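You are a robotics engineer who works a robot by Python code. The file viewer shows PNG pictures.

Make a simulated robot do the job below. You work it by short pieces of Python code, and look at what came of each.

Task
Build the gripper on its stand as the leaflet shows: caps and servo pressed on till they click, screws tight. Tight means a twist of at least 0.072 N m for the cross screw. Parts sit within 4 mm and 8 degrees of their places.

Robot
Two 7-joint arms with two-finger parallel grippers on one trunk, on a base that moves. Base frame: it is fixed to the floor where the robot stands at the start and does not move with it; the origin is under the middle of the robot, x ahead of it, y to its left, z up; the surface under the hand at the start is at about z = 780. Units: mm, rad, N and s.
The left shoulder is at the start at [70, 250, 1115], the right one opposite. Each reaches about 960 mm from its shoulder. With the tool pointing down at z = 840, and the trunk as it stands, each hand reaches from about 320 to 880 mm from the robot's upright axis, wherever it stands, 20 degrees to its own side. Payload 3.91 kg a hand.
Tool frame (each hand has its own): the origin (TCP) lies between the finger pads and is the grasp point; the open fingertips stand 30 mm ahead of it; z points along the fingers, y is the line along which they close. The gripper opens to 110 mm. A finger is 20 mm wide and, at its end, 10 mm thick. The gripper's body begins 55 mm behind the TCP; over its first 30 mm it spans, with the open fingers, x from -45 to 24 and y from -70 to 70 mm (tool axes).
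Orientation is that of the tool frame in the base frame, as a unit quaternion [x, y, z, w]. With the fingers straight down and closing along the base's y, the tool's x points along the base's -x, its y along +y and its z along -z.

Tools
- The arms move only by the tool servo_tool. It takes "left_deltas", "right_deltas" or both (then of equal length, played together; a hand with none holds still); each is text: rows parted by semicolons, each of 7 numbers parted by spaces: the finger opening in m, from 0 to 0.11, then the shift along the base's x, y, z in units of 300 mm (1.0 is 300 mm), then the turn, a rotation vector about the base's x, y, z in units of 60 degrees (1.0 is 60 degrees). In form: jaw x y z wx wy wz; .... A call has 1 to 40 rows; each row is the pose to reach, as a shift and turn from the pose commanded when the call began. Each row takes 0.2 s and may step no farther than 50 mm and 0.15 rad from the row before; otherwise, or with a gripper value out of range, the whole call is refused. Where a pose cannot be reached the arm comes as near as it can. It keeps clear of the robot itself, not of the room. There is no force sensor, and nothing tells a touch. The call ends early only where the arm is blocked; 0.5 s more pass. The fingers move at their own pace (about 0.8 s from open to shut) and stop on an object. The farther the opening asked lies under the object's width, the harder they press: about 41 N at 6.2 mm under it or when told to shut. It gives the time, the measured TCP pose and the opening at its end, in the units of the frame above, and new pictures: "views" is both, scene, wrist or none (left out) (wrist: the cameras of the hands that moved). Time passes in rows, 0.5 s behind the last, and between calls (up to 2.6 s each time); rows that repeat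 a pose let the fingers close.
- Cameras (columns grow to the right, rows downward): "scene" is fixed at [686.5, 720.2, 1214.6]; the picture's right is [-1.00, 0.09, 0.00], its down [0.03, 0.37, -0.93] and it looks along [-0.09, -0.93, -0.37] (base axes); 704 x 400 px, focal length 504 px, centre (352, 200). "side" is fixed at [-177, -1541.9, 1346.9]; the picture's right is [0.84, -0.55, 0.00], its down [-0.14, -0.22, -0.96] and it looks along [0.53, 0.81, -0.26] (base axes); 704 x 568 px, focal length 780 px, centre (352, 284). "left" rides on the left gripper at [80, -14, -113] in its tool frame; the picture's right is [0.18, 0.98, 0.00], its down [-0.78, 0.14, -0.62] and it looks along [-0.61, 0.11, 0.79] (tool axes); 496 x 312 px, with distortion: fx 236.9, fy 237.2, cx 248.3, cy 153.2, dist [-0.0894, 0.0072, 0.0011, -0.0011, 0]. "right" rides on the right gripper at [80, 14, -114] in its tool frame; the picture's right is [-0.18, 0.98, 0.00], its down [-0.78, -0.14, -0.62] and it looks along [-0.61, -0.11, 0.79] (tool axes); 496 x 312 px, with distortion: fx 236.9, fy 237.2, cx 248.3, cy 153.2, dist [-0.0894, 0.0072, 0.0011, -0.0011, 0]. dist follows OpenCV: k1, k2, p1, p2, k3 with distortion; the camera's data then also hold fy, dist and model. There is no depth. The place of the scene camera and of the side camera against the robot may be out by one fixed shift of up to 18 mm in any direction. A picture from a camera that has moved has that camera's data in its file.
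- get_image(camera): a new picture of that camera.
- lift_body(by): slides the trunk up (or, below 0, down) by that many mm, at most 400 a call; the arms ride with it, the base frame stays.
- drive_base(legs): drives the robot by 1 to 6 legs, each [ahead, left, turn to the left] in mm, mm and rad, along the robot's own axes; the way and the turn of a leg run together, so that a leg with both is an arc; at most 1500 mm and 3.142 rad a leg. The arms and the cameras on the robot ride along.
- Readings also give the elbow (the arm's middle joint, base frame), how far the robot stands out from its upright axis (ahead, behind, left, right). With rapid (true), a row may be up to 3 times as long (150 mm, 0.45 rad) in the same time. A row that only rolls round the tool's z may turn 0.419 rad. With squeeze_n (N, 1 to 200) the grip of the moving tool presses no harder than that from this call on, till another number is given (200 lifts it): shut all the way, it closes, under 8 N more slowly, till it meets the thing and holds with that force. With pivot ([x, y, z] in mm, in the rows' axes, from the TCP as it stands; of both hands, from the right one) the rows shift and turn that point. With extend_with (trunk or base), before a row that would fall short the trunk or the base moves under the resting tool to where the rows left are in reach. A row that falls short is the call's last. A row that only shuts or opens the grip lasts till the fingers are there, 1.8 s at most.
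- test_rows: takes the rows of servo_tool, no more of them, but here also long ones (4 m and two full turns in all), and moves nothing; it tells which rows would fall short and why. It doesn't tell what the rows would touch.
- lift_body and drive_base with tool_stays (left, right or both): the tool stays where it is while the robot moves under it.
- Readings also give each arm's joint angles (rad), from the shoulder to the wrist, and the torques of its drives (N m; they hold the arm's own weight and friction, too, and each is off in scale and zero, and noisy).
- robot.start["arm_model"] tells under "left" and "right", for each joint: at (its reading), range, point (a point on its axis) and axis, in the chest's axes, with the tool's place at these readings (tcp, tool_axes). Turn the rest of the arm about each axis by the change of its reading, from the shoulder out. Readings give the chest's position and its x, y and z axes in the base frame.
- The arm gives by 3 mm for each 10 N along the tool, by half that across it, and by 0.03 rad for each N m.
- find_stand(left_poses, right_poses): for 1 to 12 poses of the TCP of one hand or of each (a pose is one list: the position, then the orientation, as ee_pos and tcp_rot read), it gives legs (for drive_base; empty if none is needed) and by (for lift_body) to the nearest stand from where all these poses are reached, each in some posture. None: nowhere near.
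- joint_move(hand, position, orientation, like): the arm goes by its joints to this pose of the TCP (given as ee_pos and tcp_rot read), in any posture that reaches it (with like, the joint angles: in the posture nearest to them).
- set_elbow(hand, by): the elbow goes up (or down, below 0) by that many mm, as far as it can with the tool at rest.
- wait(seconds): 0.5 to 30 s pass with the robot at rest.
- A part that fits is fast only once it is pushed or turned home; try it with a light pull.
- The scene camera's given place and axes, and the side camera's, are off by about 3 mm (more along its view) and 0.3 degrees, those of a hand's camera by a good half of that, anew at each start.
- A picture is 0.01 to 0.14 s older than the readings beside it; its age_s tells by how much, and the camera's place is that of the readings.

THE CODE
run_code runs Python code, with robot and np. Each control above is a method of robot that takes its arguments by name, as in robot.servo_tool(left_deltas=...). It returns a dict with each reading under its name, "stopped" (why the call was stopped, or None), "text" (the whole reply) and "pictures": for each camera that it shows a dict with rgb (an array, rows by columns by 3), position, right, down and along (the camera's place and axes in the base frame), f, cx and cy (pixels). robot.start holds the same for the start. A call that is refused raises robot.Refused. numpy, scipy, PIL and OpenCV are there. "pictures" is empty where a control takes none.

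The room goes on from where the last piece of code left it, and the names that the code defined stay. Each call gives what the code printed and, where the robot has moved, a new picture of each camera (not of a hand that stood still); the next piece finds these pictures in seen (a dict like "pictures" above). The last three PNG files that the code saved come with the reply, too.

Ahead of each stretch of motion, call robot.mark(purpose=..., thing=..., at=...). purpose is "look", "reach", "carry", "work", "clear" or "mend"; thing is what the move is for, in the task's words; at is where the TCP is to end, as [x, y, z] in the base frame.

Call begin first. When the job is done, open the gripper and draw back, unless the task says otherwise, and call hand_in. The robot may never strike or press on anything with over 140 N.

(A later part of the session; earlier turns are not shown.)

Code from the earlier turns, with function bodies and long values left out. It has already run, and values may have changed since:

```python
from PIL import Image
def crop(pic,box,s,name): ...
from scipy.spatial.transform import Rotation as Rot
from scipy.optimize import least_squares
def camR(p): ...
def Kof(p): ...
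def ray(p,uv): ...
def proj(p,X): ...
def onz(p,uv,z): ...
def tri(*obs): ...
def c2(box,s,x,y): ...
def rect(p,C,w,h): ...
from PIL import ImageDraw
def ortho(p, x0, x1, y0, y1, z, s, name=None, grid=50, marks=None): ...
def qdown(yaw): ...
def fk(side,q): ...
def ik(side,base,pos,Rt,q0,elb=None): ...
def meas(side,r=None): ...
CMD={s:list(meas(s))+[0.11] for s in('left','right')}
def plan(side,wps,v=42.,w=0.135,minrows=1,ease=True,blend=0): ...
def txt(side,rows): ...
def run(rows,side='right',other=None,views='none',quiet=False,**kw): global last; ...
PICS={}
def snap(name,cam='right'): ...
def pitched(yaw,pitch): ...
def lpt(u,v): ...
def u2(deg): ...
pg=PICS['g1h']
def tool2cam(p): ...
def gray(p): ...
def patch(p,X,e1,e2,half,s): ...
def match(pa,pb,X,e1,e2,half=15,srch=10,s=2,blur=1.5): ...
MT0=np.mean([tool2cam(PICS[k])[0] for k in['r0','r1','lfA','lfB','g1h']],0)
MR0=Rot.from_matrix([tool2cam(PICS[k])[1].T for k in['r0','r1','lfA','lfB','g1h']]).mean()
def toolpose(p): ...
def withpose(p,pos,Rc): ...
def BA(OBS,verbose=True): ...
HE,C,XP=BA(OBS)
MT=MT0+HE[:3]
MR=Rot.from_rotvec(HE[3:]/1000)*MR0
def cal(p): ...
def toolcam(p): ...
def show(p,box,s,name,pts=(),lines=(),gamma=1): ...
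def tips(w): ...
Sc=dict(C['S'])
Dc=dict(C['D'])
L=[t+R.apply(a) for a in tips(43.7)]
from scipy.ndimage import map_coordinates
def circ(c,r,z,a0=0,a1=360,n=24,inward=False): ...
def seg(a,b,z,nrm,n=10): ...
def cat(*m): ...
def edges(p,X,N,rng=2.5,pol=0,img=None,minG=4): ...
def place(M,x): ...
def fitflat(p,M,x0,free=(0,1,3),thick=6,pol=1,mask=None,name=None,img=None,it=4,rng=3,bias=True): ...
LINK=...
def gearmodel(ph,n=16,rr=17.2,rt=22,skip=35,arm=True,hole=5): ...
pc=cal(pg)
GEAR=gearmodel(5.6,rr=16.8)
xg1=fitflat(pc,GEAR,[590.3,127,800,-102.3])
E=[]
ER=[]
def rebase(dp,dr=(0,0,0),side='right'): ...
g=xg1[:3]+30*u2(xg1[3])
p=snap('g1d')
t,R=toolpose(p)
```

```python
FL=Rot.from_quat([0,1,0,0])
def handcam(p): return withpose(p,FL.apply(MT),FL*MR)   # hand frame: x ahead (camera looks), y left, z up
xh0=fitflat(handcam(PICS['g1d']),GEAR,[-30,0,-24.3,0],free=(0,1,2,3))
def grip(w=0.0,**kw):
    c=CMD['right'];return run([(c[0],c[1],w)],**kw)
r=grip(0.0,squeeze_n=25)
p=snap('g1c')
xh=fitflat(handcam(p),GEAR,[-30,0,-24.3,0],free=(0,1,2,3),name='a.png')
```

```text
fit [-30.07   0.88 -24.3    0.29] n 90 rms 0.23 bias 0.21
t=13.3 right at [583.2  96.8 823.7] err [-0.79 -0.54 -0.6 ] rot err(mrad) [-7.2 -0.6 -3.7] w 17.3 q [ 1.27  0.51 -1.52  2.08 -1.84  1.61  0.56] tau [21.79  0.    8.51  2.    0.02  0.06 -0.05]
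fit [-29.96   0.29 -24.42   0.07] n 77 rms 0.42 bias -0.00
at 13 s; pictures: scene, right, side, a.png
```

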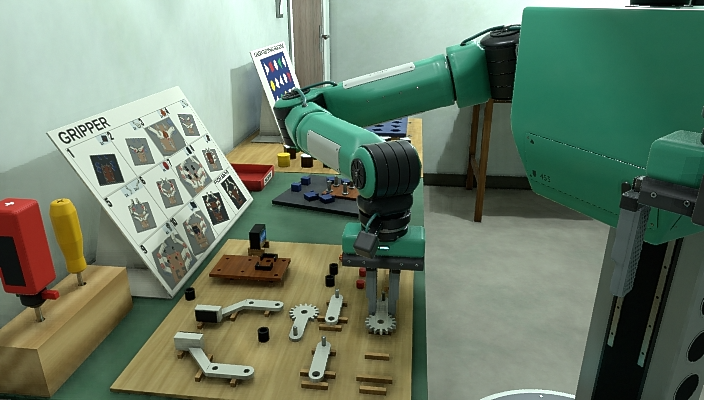

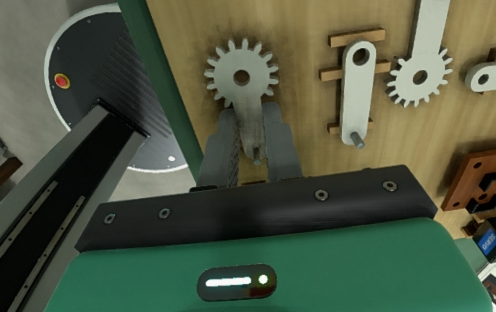

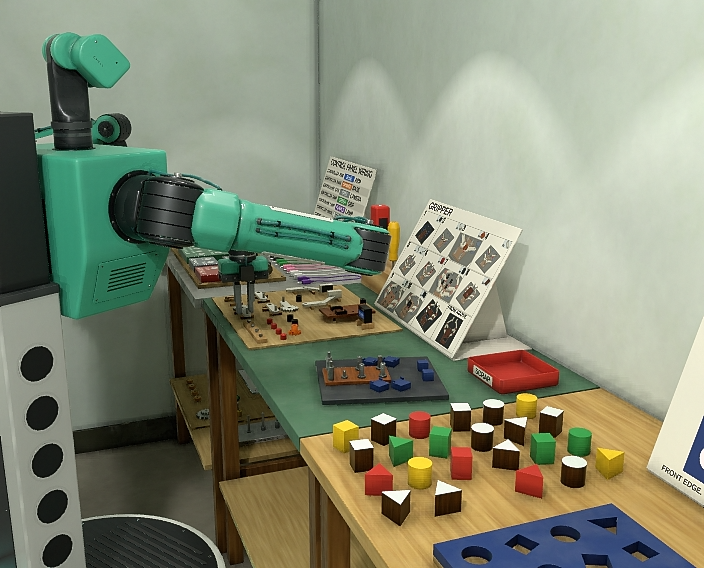

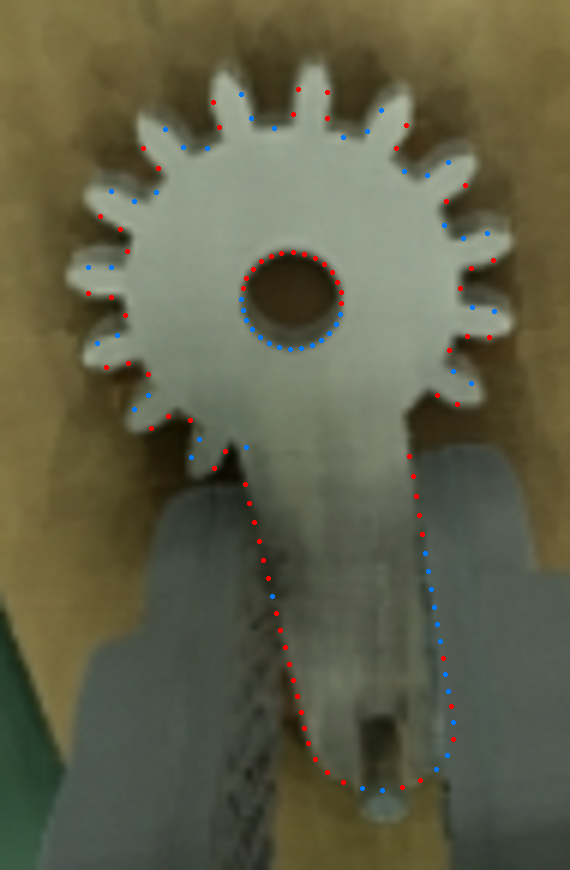

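```python
GRp=np.array([582.3,-410.9,827])
h=GRp+30*u2(-81);h[2]=880
robot.mark(purpose='carry',thing='gear arm',at=[h[0],h[1],832])
c=CMD['right'][0]
r=run(plan('right',[(c+[0,0,25],None,0),(c+[0,-40,62],None,0),(h+[0,60,8],qdown(-82),0),(h,qdown(-81),0)],blend=.8))
p=snap('sR1')
xh=fitflat(handcam(p),GEAR,xh,free=(0,1,2,3))
crop(p,(130,0,400,190),6,'a.png')
ortho(cal(p),500,720,-500,-320,827,6,'b.png',grid=20)
```

```text
t=17.6 right at [ 585.6 -440.1  880.8] err [-1.39  0.43  0.8 ] rot err(mrad) [-5.9  2.4 -4.2] w 17.3 q [ 1.27  2.08 -1.51  2.26 -1.59  1.32 -1.19] tau [-2.02  5.82  7.87 -0.06 -0.04  0.03 -0.03]
fit [-29.85   0.23 -24.69   0.02] n 80 rms 0.38 bias -0.12
at 18 s; pictures: scene, right, side, a.png, b.png
```

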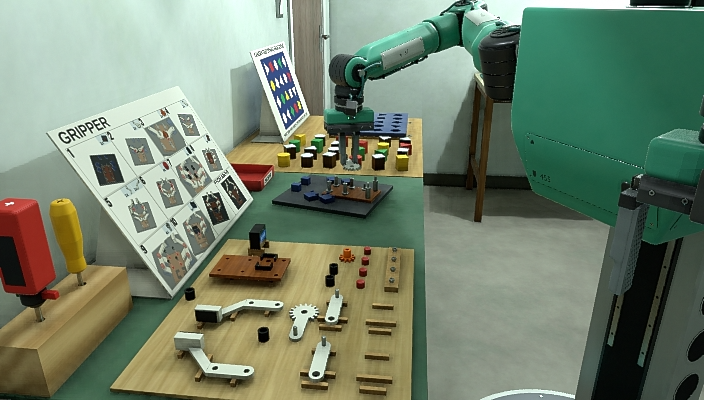

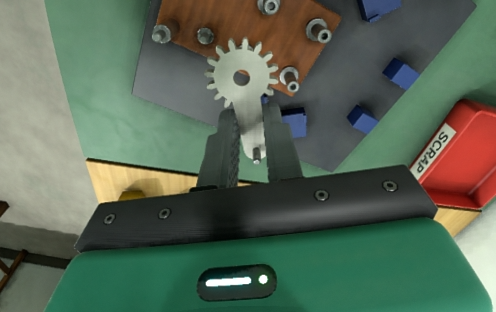

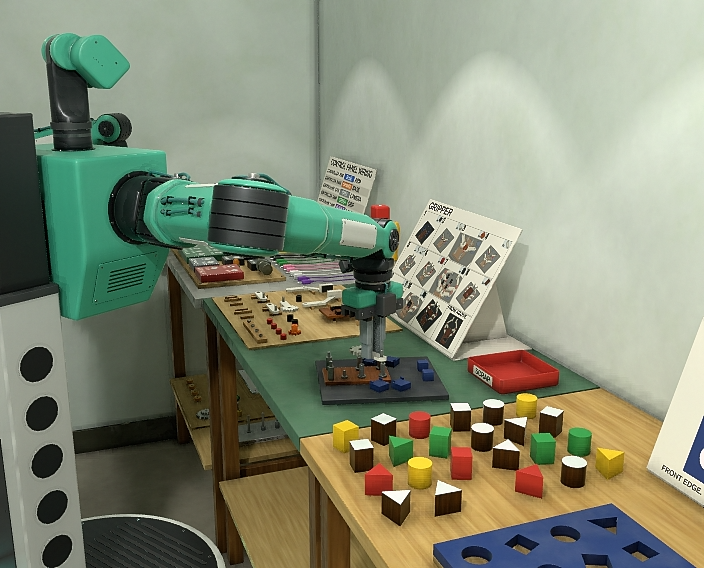

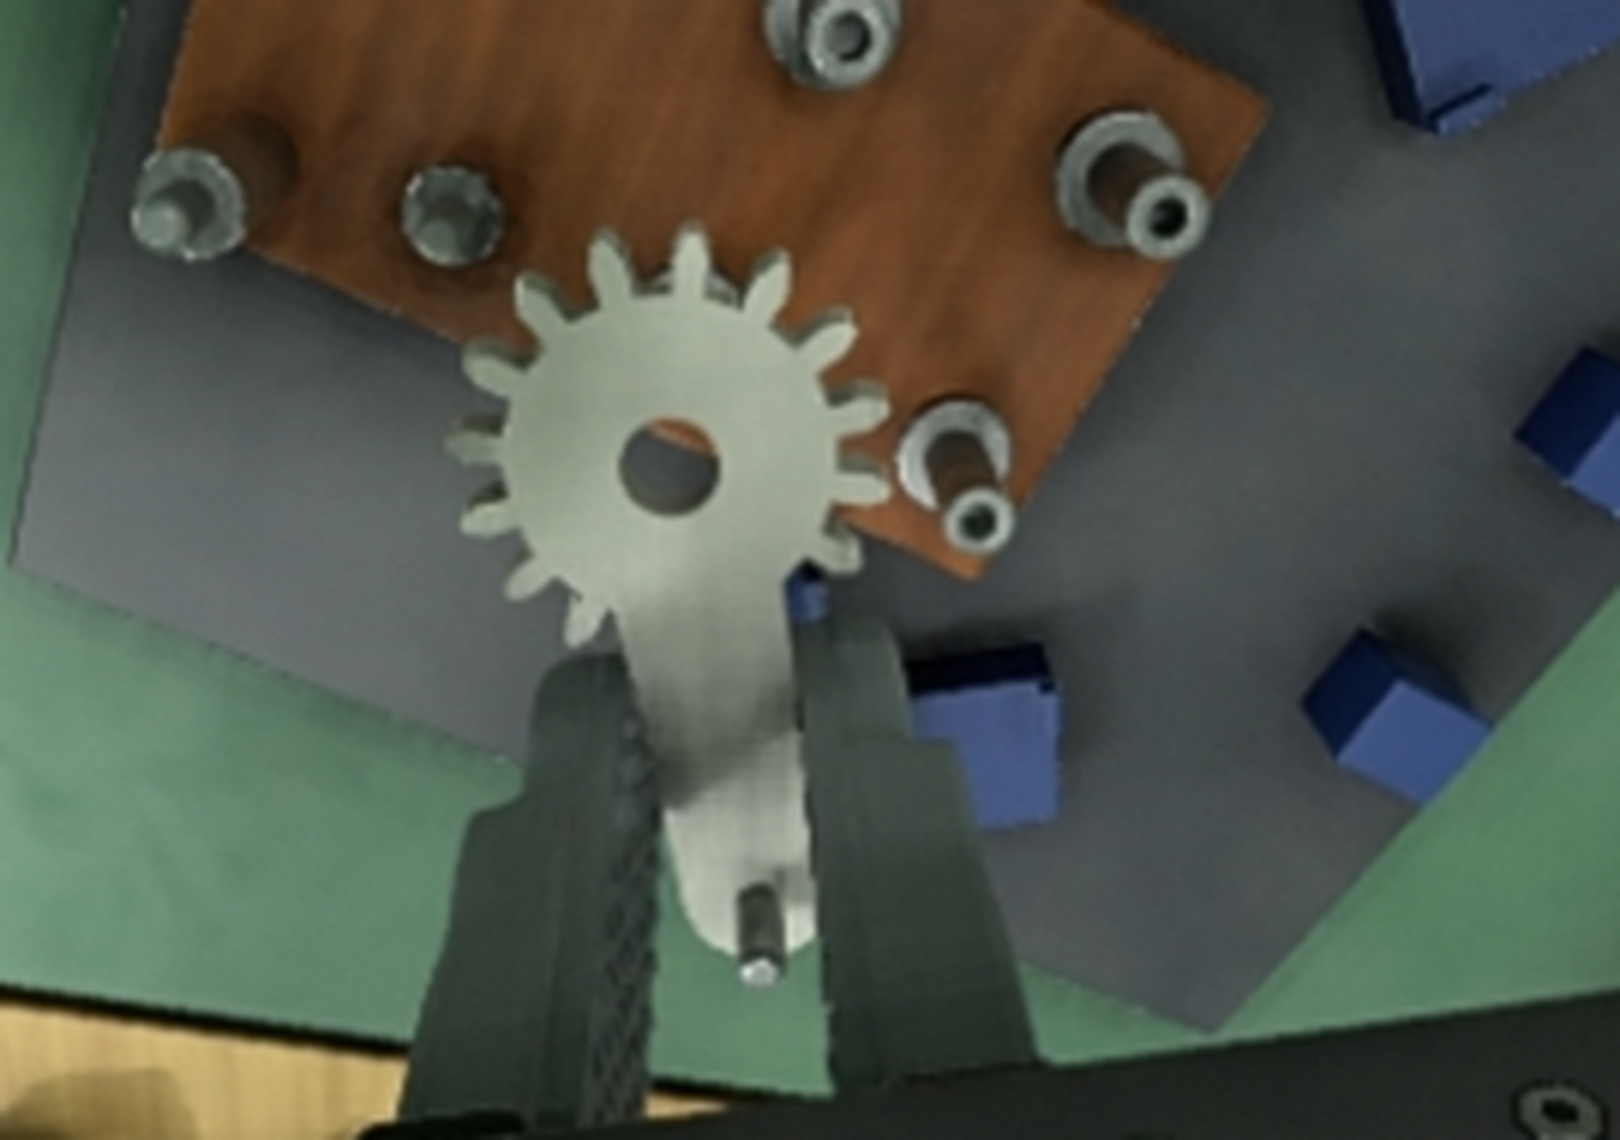

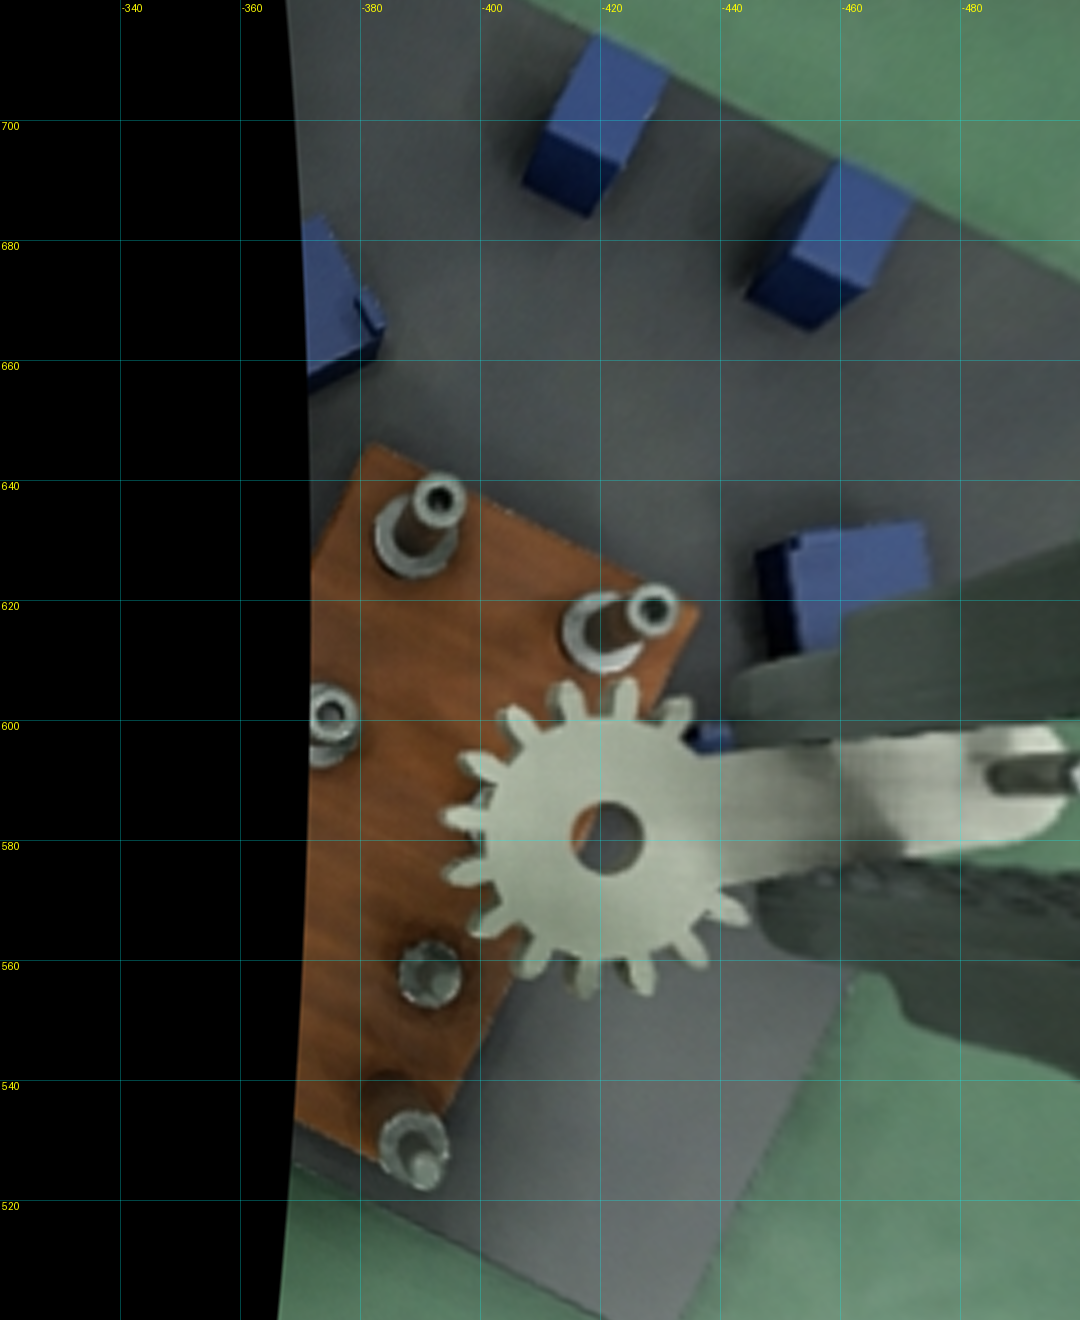

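```python
POSTS={'GL':(0,20),'GR':(0,-20),'LL':(40,20),'LR':(40,-20)}
def ringmodel(names,ro=4.15,ri=2.0):
    return cat(*[m for n in names for m in(circ(POSTS[n],ro,0,n=20),circ(POSTS[n],ri,0,n=10,inward=True))])
ST=np.array([591.7,-393.0,827,-27.0])
def W(loc,st=None):
    st=ST if st is None else st
    return Rot.from_euler('z',st[3],degrees=True).apply(loc)+st[:3]
pc=cal(PICS['sR1'])
x=fitflat(pc,ringmodel(['GL','LL','LR']),ST,free=(0,1,2,3),thick=0,rng=1.5,name='a.png')
ST=fitflat(pc,ringmodel(['GL','LL','LR']),ST,thick=0,rng=1.5)
def local(p,st=None):
    st=ST if st is None else st
    Ri=Rot.from_euler('z',-st[3],degrees=True)
    return withpose(p,Ri.apply(p['position']-st[:3]),Ri*Rot.from_matrix(camR(p).T))
ortho(local(pc),-70,140,-100,90,-22,6,'b.png',grid=10)
ortho(local(C['r0']),-70,160,-110,110,-22,5,'c.png',grid=10)
```

```text
fit [ 591.78 -393.28  826.49  -26.78] n 84 rms 0.44 bias 0.02
fit [ 591.67 -393.14  827.    -26.81] n 84 rms 0.43 bias 0.04
at 18 s; pictures: a.png, b.png, c.png
```

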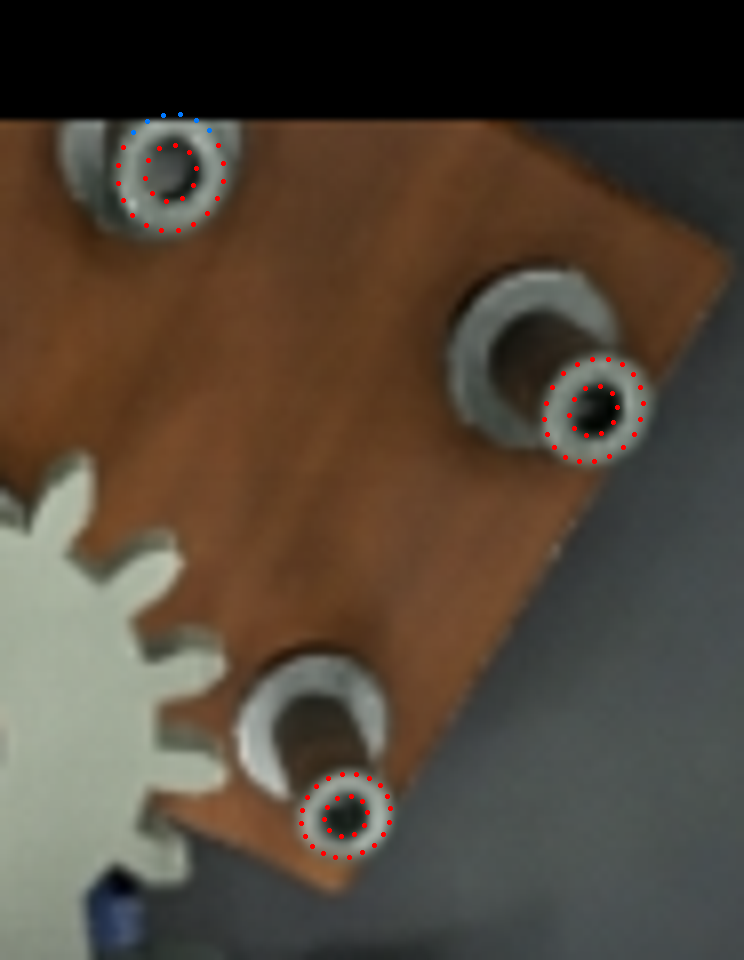

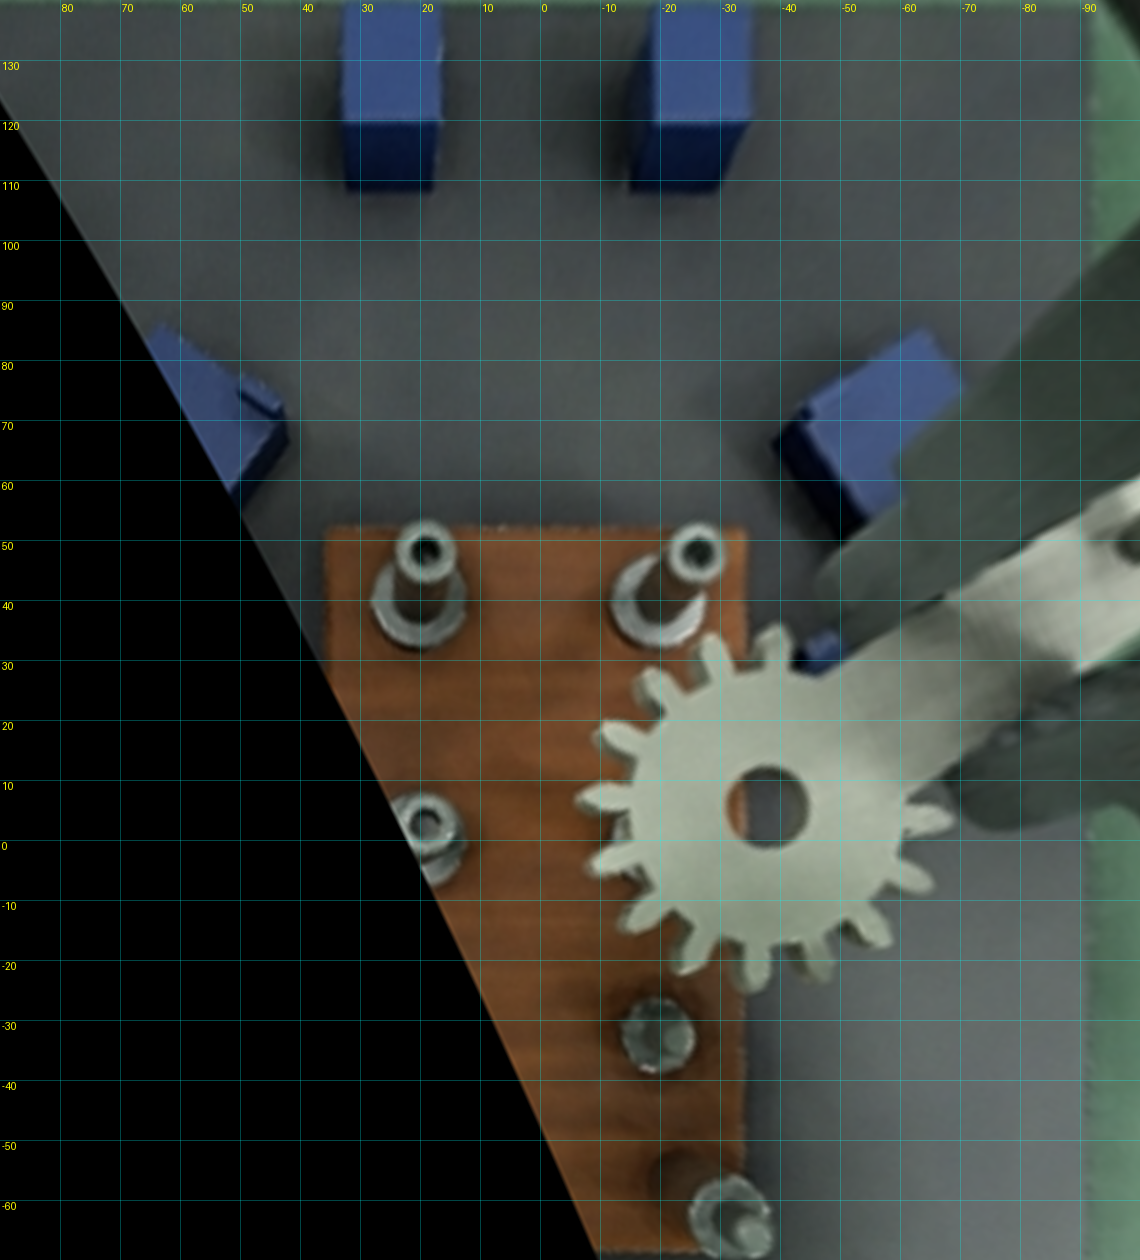

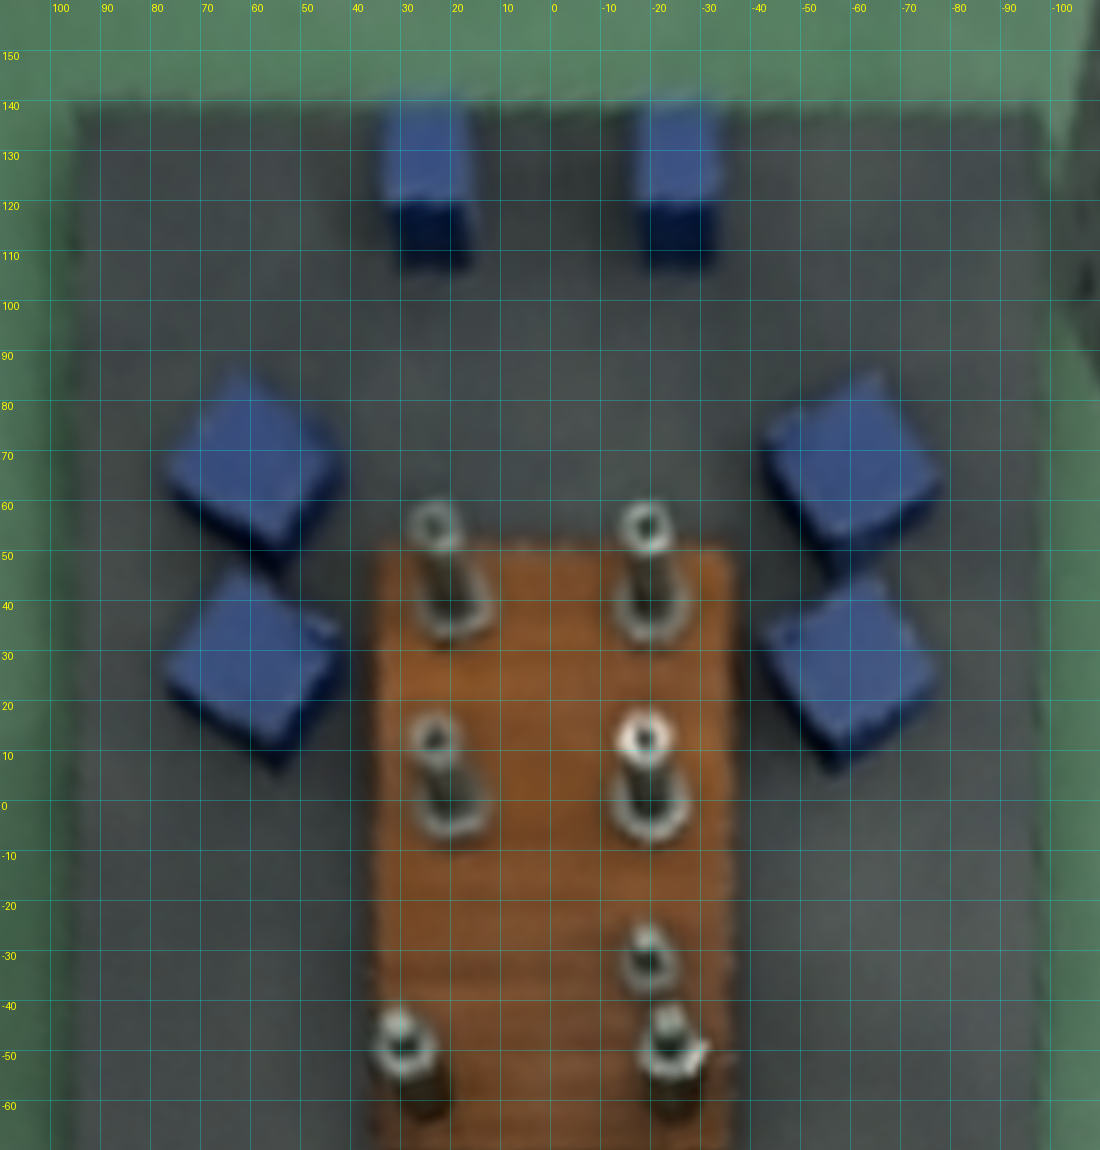

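```python
def ringmodel(names,ro=4.45,ri=2.0):
    return cat(*[m for n in names for m in(circ(POSTS[n],ro,0,n=20),circ(POSTS[n],ri,0,n=10,inward=True))])
ST=fitflat(pc,ringmodel(['GL','LL','LR']),ST,thick=0,rng=1.5)
def goal(part_h,Xw,yaw):
    """TCP pose that puts hand-frame point part_h[:3] (with heading part_h[3]) at Xw with heading yaw"""
    y=yaw-part_h[3]
    return np.array(Xw)-Rot.from_euler('z',y,degrees=True).apply(part_h[:3]),qdown(y)
def corrected(p,tgt,Rt,st_seen=None,gain=1.):
    """command that brings the actual pose to tgt (in the frame in which the target was measured in picture p)"""
    t,R=toolpose(p);c=p['cmd']
    return c[0]+(tgt-t),Rot.from_rotvec(gain*(Rt*R.inv()).as_rotvec())*c[1]
xh=np.array([-29.95,0.27,-24.45,0.05])
tg,Rt=goal(xh,W([0,-20,9.0]),ST[3]-55)
cp,cR=corrected(PICS['sR1'],tg,Rt)
print(tg,cp)
r=run(plan('right',[(cp,cR,0)],v=12))
p=snap('sR2');pc=cal(p)
s2=fitflat(pc,ringmodel(['GL','LL','LR']),ST,free=(0,1),thick=0,rng=2.5)
t,R=toolpose(p);print('tool',t,1000*(R*Rt.inv()).as_rotvec())
def hand2w(p,x):
    t,R=toolpose(p);return t+(R*FL).apply(x)
print('hole - post',hand2w(p,xh[:3])-W([0,-20,0],s2))
def wcirc(c,r,z,st=None): return W(np.vstack([circ(c,r,z,n=40)[0],circ(c,r,z,n=40)[0][:1]]),st)
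show(pc,(170,0,370,130),8,'a.png',lines=[wcirc(POSTS[n],4.5,0,s2) for n in POSTS])
```

```text
fit [ 591.74 -393.06  827.    -26.92] n 84 rms 0.29 bias -0.29
[ 586.6  -440.59  860.45] [ 587.78 -441.11  859.68]
t=18.8 right at [ 587.6 -440.7  858.9] err [-0.18  0.41 -0.78] rot err(mrad) [-3.8 -2.9  0.5] w 17.3 q [ 1.25  2.07 -1.56  2.25 -1.63  1.25 -1.17] tau [-1.37  7.27  7.66  0.   -0.09 -0.07  0.03]
fit [ 591.27 -393.51  827.    -26.92] n 87 rms 0.41 bias -0.35
tool [ 587.24 -440.69  859.15] [ 2.7  -4.82  3.51]
hole - post [1.12 0.4  7.76]
at 19 s; pictures: scene, right, side, a.png
```

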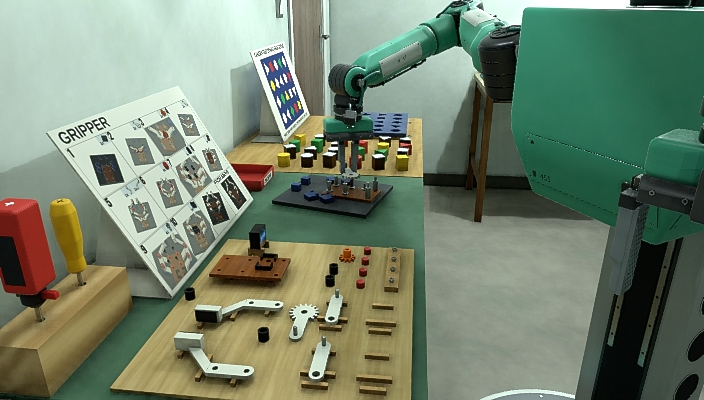

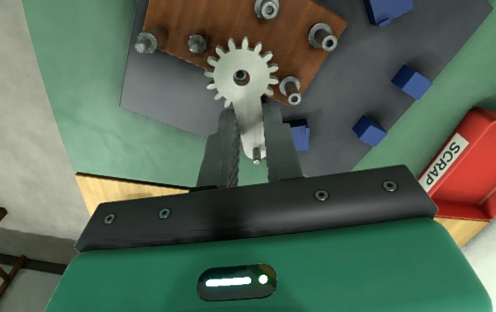

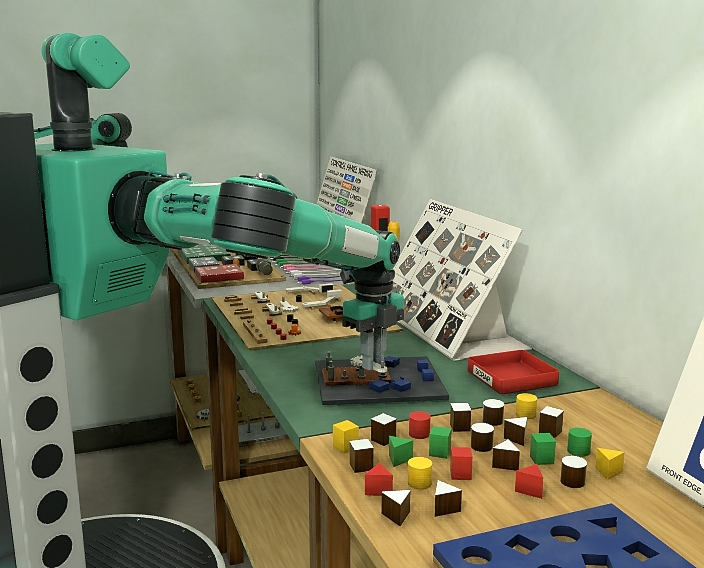

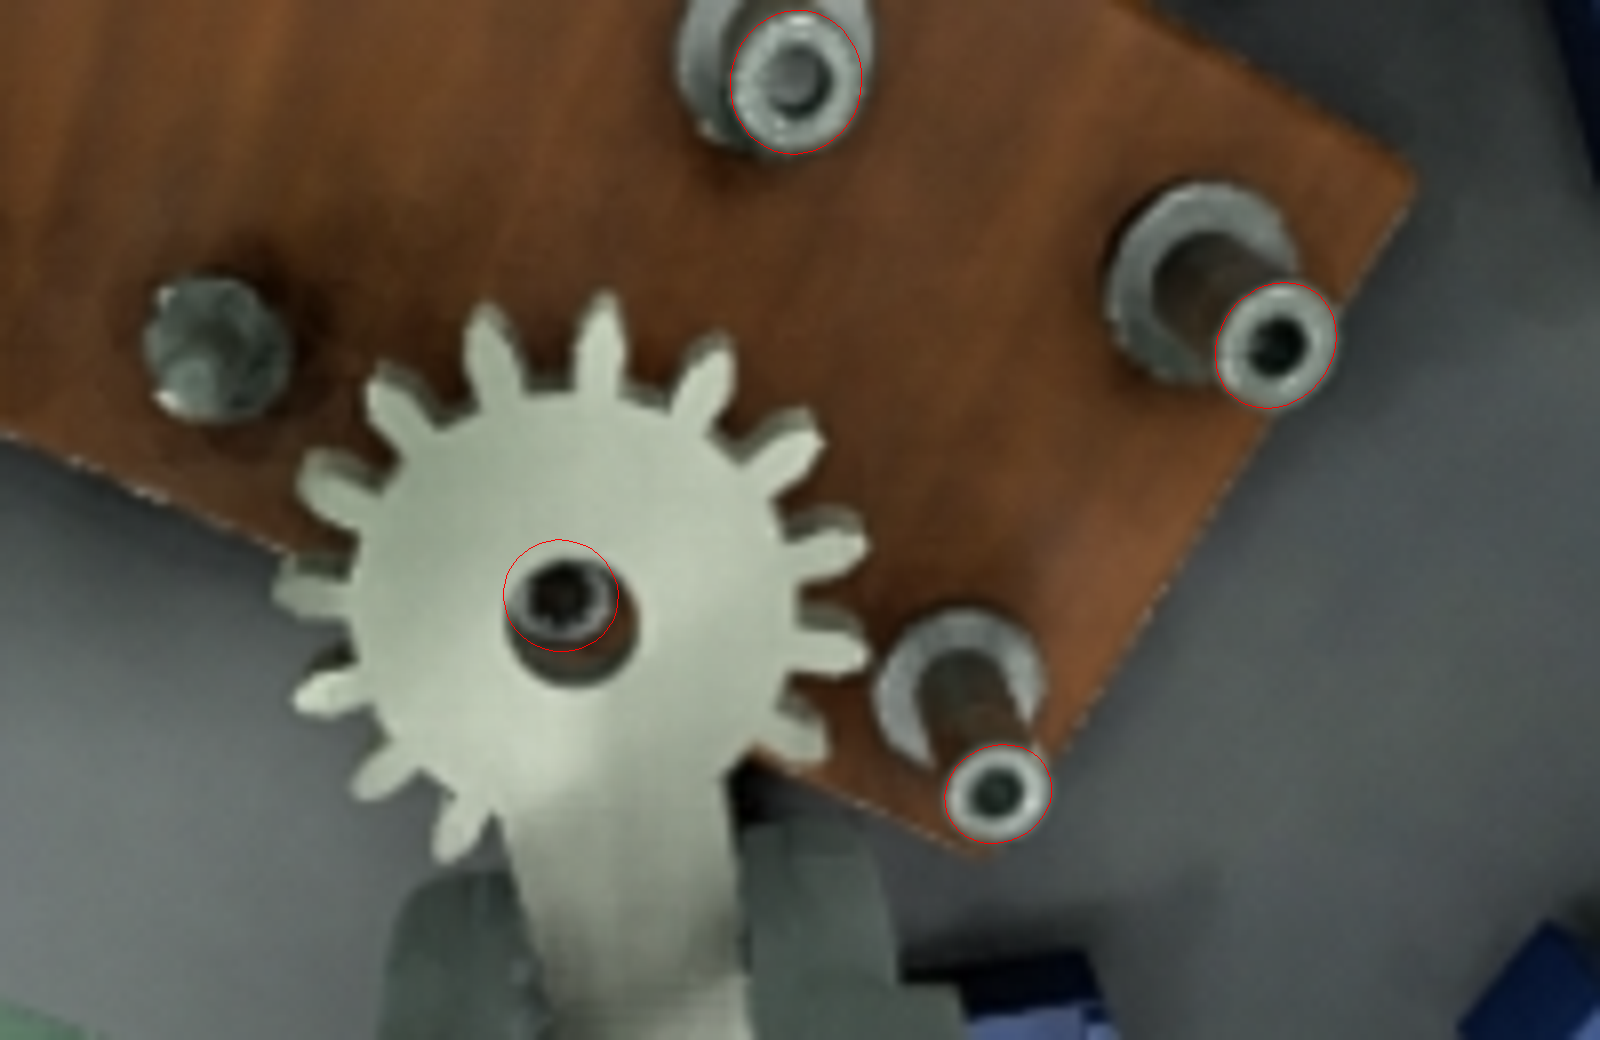

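```python
def ringmodel(names,ro=4.3,ri=2.0):
    return cat(*[m for n in names for m in(circ(POSTS[n],ro,0,n=20),circ(POSTS[n],ri,0,n=10,inward=True))])
def nudge(d,dr=None,w=None,v=6,n=1,**kw):
    c=CMD['right'];R=c[1] if dr is None else Rot.from_rotvec(dr)*c[1]
    return run(plan('right',[(c[0]+np.array(d,float),R,c[2] if w is None else w)],v=v,minrows=n),**kw)
def offs(name,xh,loc,names,free=(0,1),img=None):
    p=snap(name);pc=cal(p)
    s2=fitflat(pc,ringmodel(names),ST,free=free,thick=0,rng=2.5,name=img)
    t,R=toolpose(p);o=hand2w(p,xh[:3])-W(loc,s2)
    yaw=np.degrees(np.arctan2(*((R*FL).apply([1,0,0]))[[1,0]]))
    print('tool',t,'tilt(mrad)',1000*(R*FL).apply([0,0,1])[:2],'yaw rel %.2f'%(yaw+xh[3]-s2[3]),'part - target',o)
    return o,pc,s2
nudge([-1.1,-.4,-.3])
o,pc,s2=offs('sR3',xh,[0,-20,0],['GL','LL','LR'])
show(pc,(200,40,290,110),12,'a.png',lines=[wcirc(POSTS[n],4.3,0,s2) for n in POSTS])
```

```text
t=19.2 right at [ 585.2 -439.7  859.9] err [-1.48  1.81  0.52] rot err(mrad) [-3.8 -2.9 -1.1] w 17.3 q [ 1.25  2.07 -1.56  2.25 -1.63  1.25 -1.17] tau [-1.67  7.    7.51  0.23 -0.03 -0.11 -0.02]
fit [ 590.89 -393.59  827.    -26.92] n 88 rms 0.43 bias -0.13
tool [ 585.63 -440.41  859.82] tilt(mrad) [-5.23 -2.98] yaw rel -54.81 part - target [-0.09  0.77  8.44]
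at 19 s; pictures: scene, side, a.png
```

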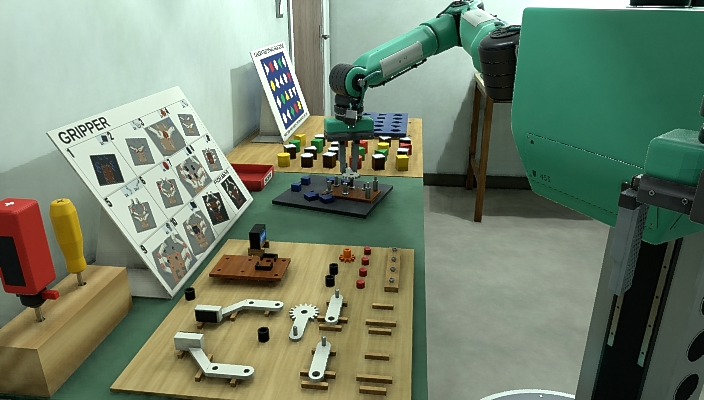

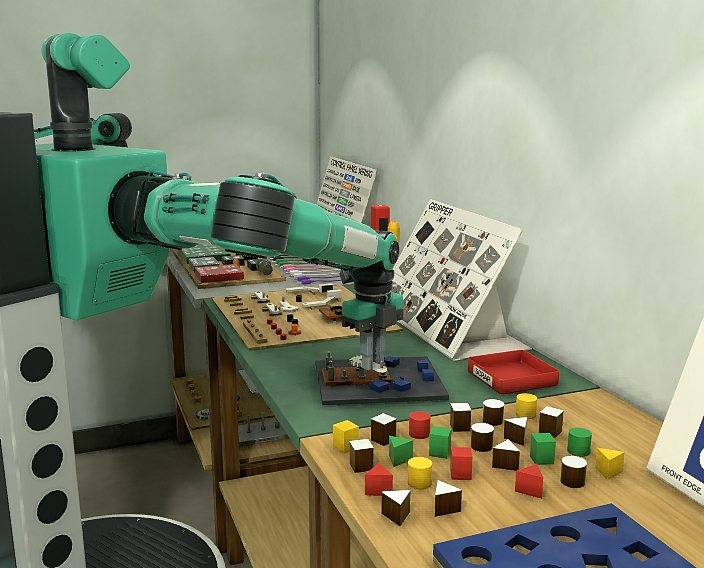

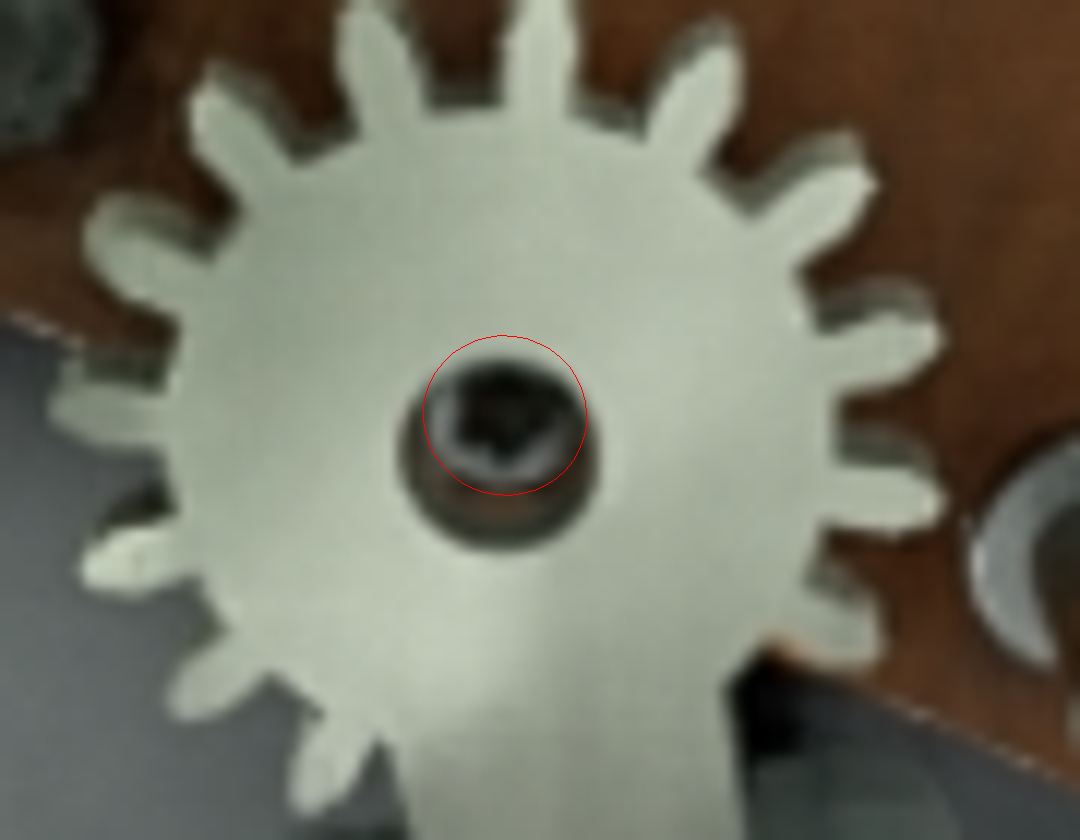

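```python
c=CMD['right'][0]
r=run(plan('right',[(c+[0,-.45,-1],None,0),(c+[0,-.45,-9],None,0)],v=2.5,ease=False))
o,pc,s2=offs('sR4',xh,[0,-20,0],['GL','LL','LR'])
x=fitflat(handcam(PICS['sR4']),GEAR,xh,free=(0,1,2,3))
show(pc,(170,20,340,170),8,'a.png',lines=[wcirc(POSTS[n],4.3,0,s2) for n in POSTS])
```

```text
t=20.3 right at [ 585.8 -441.9  850.3] err [-0.88  0.06 -0.08] rot err(mrad) [-2.1 -7.  -3.9] w 17.3 q [ 1.24  2.07 -1.59  2.25 -1.64  1.22 -1.17] tau [-2.45  7.76  6.94  0.19  0.06  0.53 -0.08]
fit [ 591.76 -393.9   827.    -26.92] n 84 rms 0.40 bias -0.05
tool [ 585.68 -441.93  850.23] tilt(mrad) [-8.01 -4.91] yaw rel -54.95 part - target [-0.77 -0.39 -1.1 ]
fit [-29.98   0.33 -24.51  -0.04] n 80 rms 0.44 bias -0.05
at 20 s; pictures: scene, right, side, a.png
```

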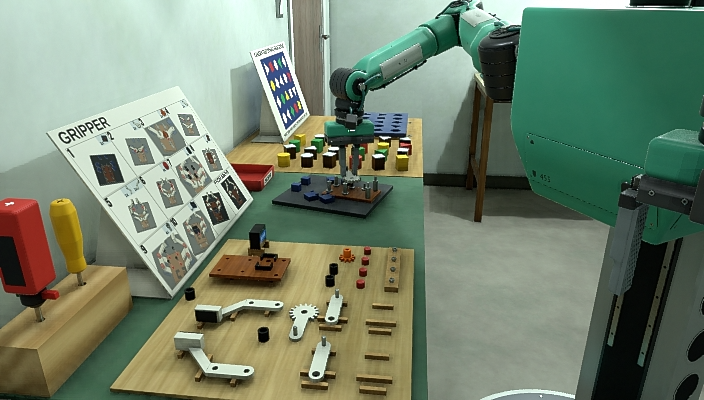

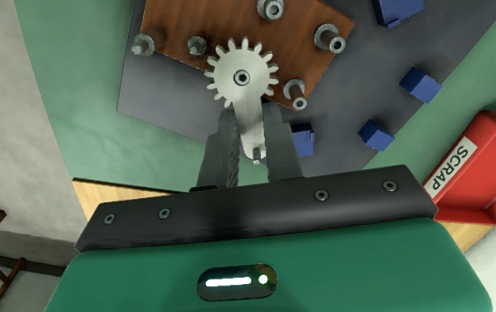

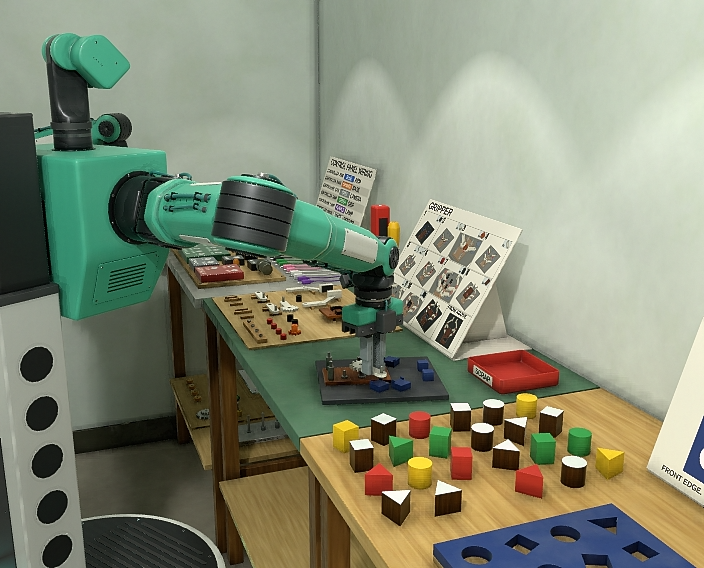

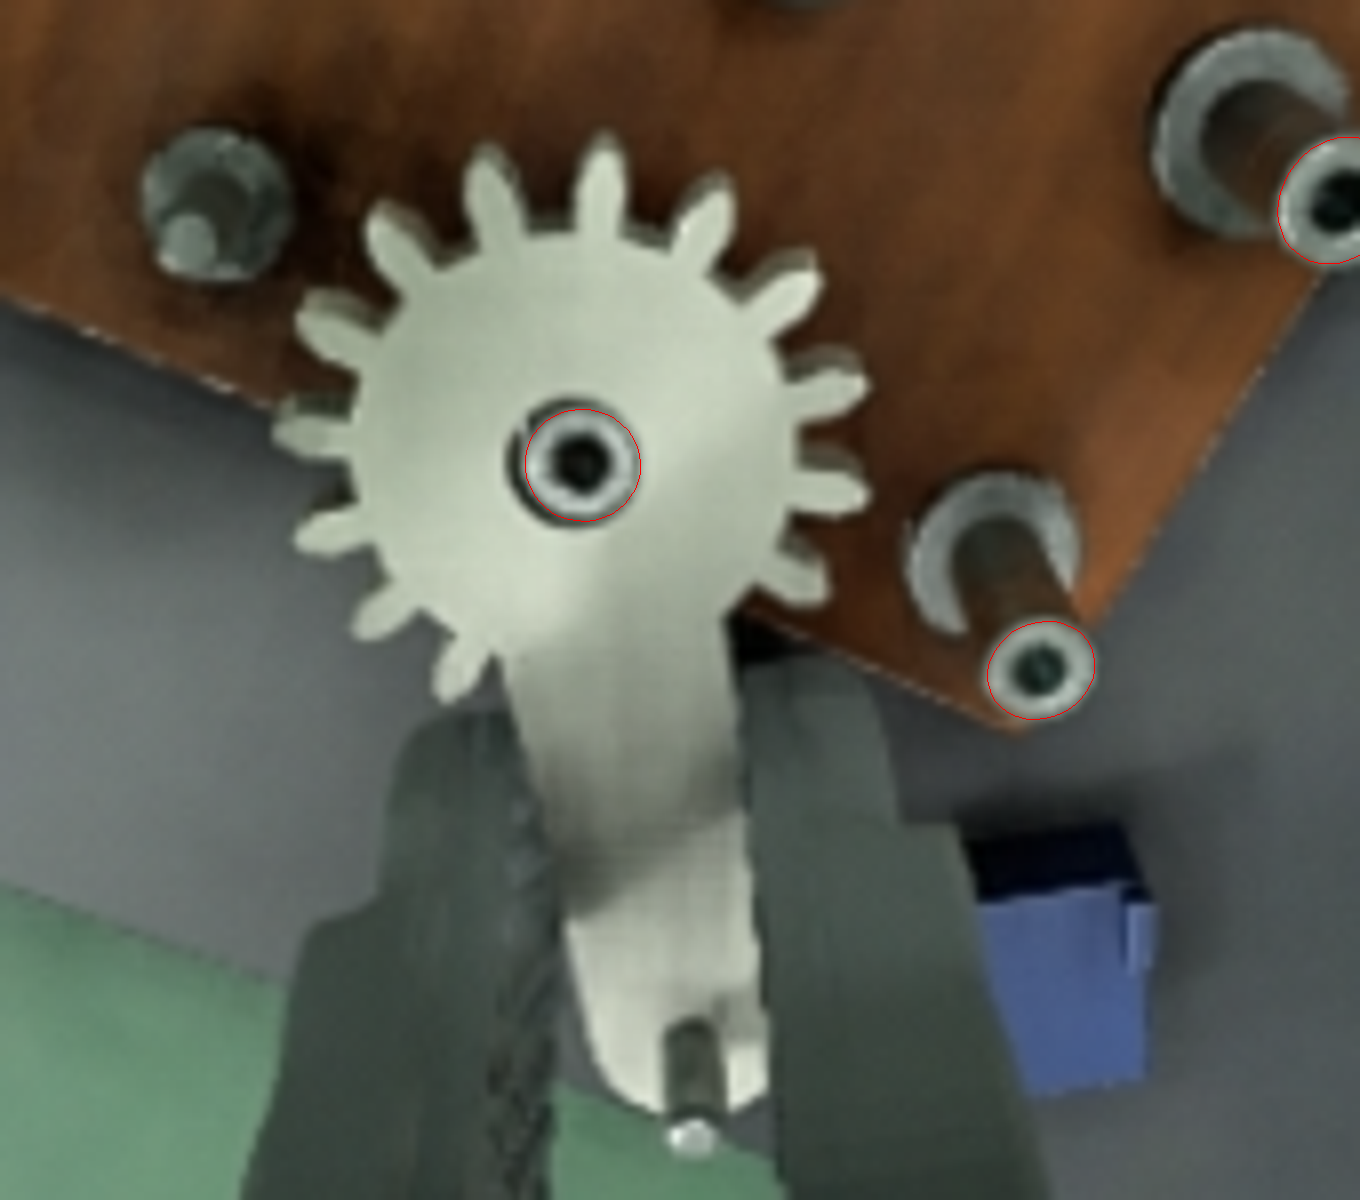

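```python
c=CMD['right'][0]
r=run(plan('right',[(c+[.9,.3,-4],None,0),(c+[1.1,.3,-12.8],None,0)],v=4,ease=False))
o,pc,s2=offs('sR5',xh,[0,-20,0],['GL','LL','LR','GR'])
x=fitflat(handcam(PICS['sR5']),GEAR,xh,free=(0,1,2,3))
show(pc,(170,20,340,170),8,'a.png',lines=[wcirc(POSTS[n],4.3,0,s2) for n in POSTS])
```

```text
t=21.6 right at [ 586.1 -441.9  838.2] err [-1.68 -0.24  0.62] rot err(mrad) [-1.  -2.7 -1.1] w 17.3 q [ 1.23  2.05 -1.61  2.24 -1.67  1.19 -1.16] tau [-1.66  7.42  7.35  0.09  0.03 -0.12 -0.1 ]
fit [ 590.45 -394.13  827.    -26.92] n 115 rms 0.55 bias -0.19
tool [ 585.02 -441.73  837.69] tilt(mrad) [-4.68 -4.19] yaw rel -54.82 part - target [ -0.28   0.02 -13.65]
fit [-29.9    0.27 -24.66  -0.03] n 80 rms 0.41 bias -0.04
at 22 s; pictures: scene, right, side, a.png
```

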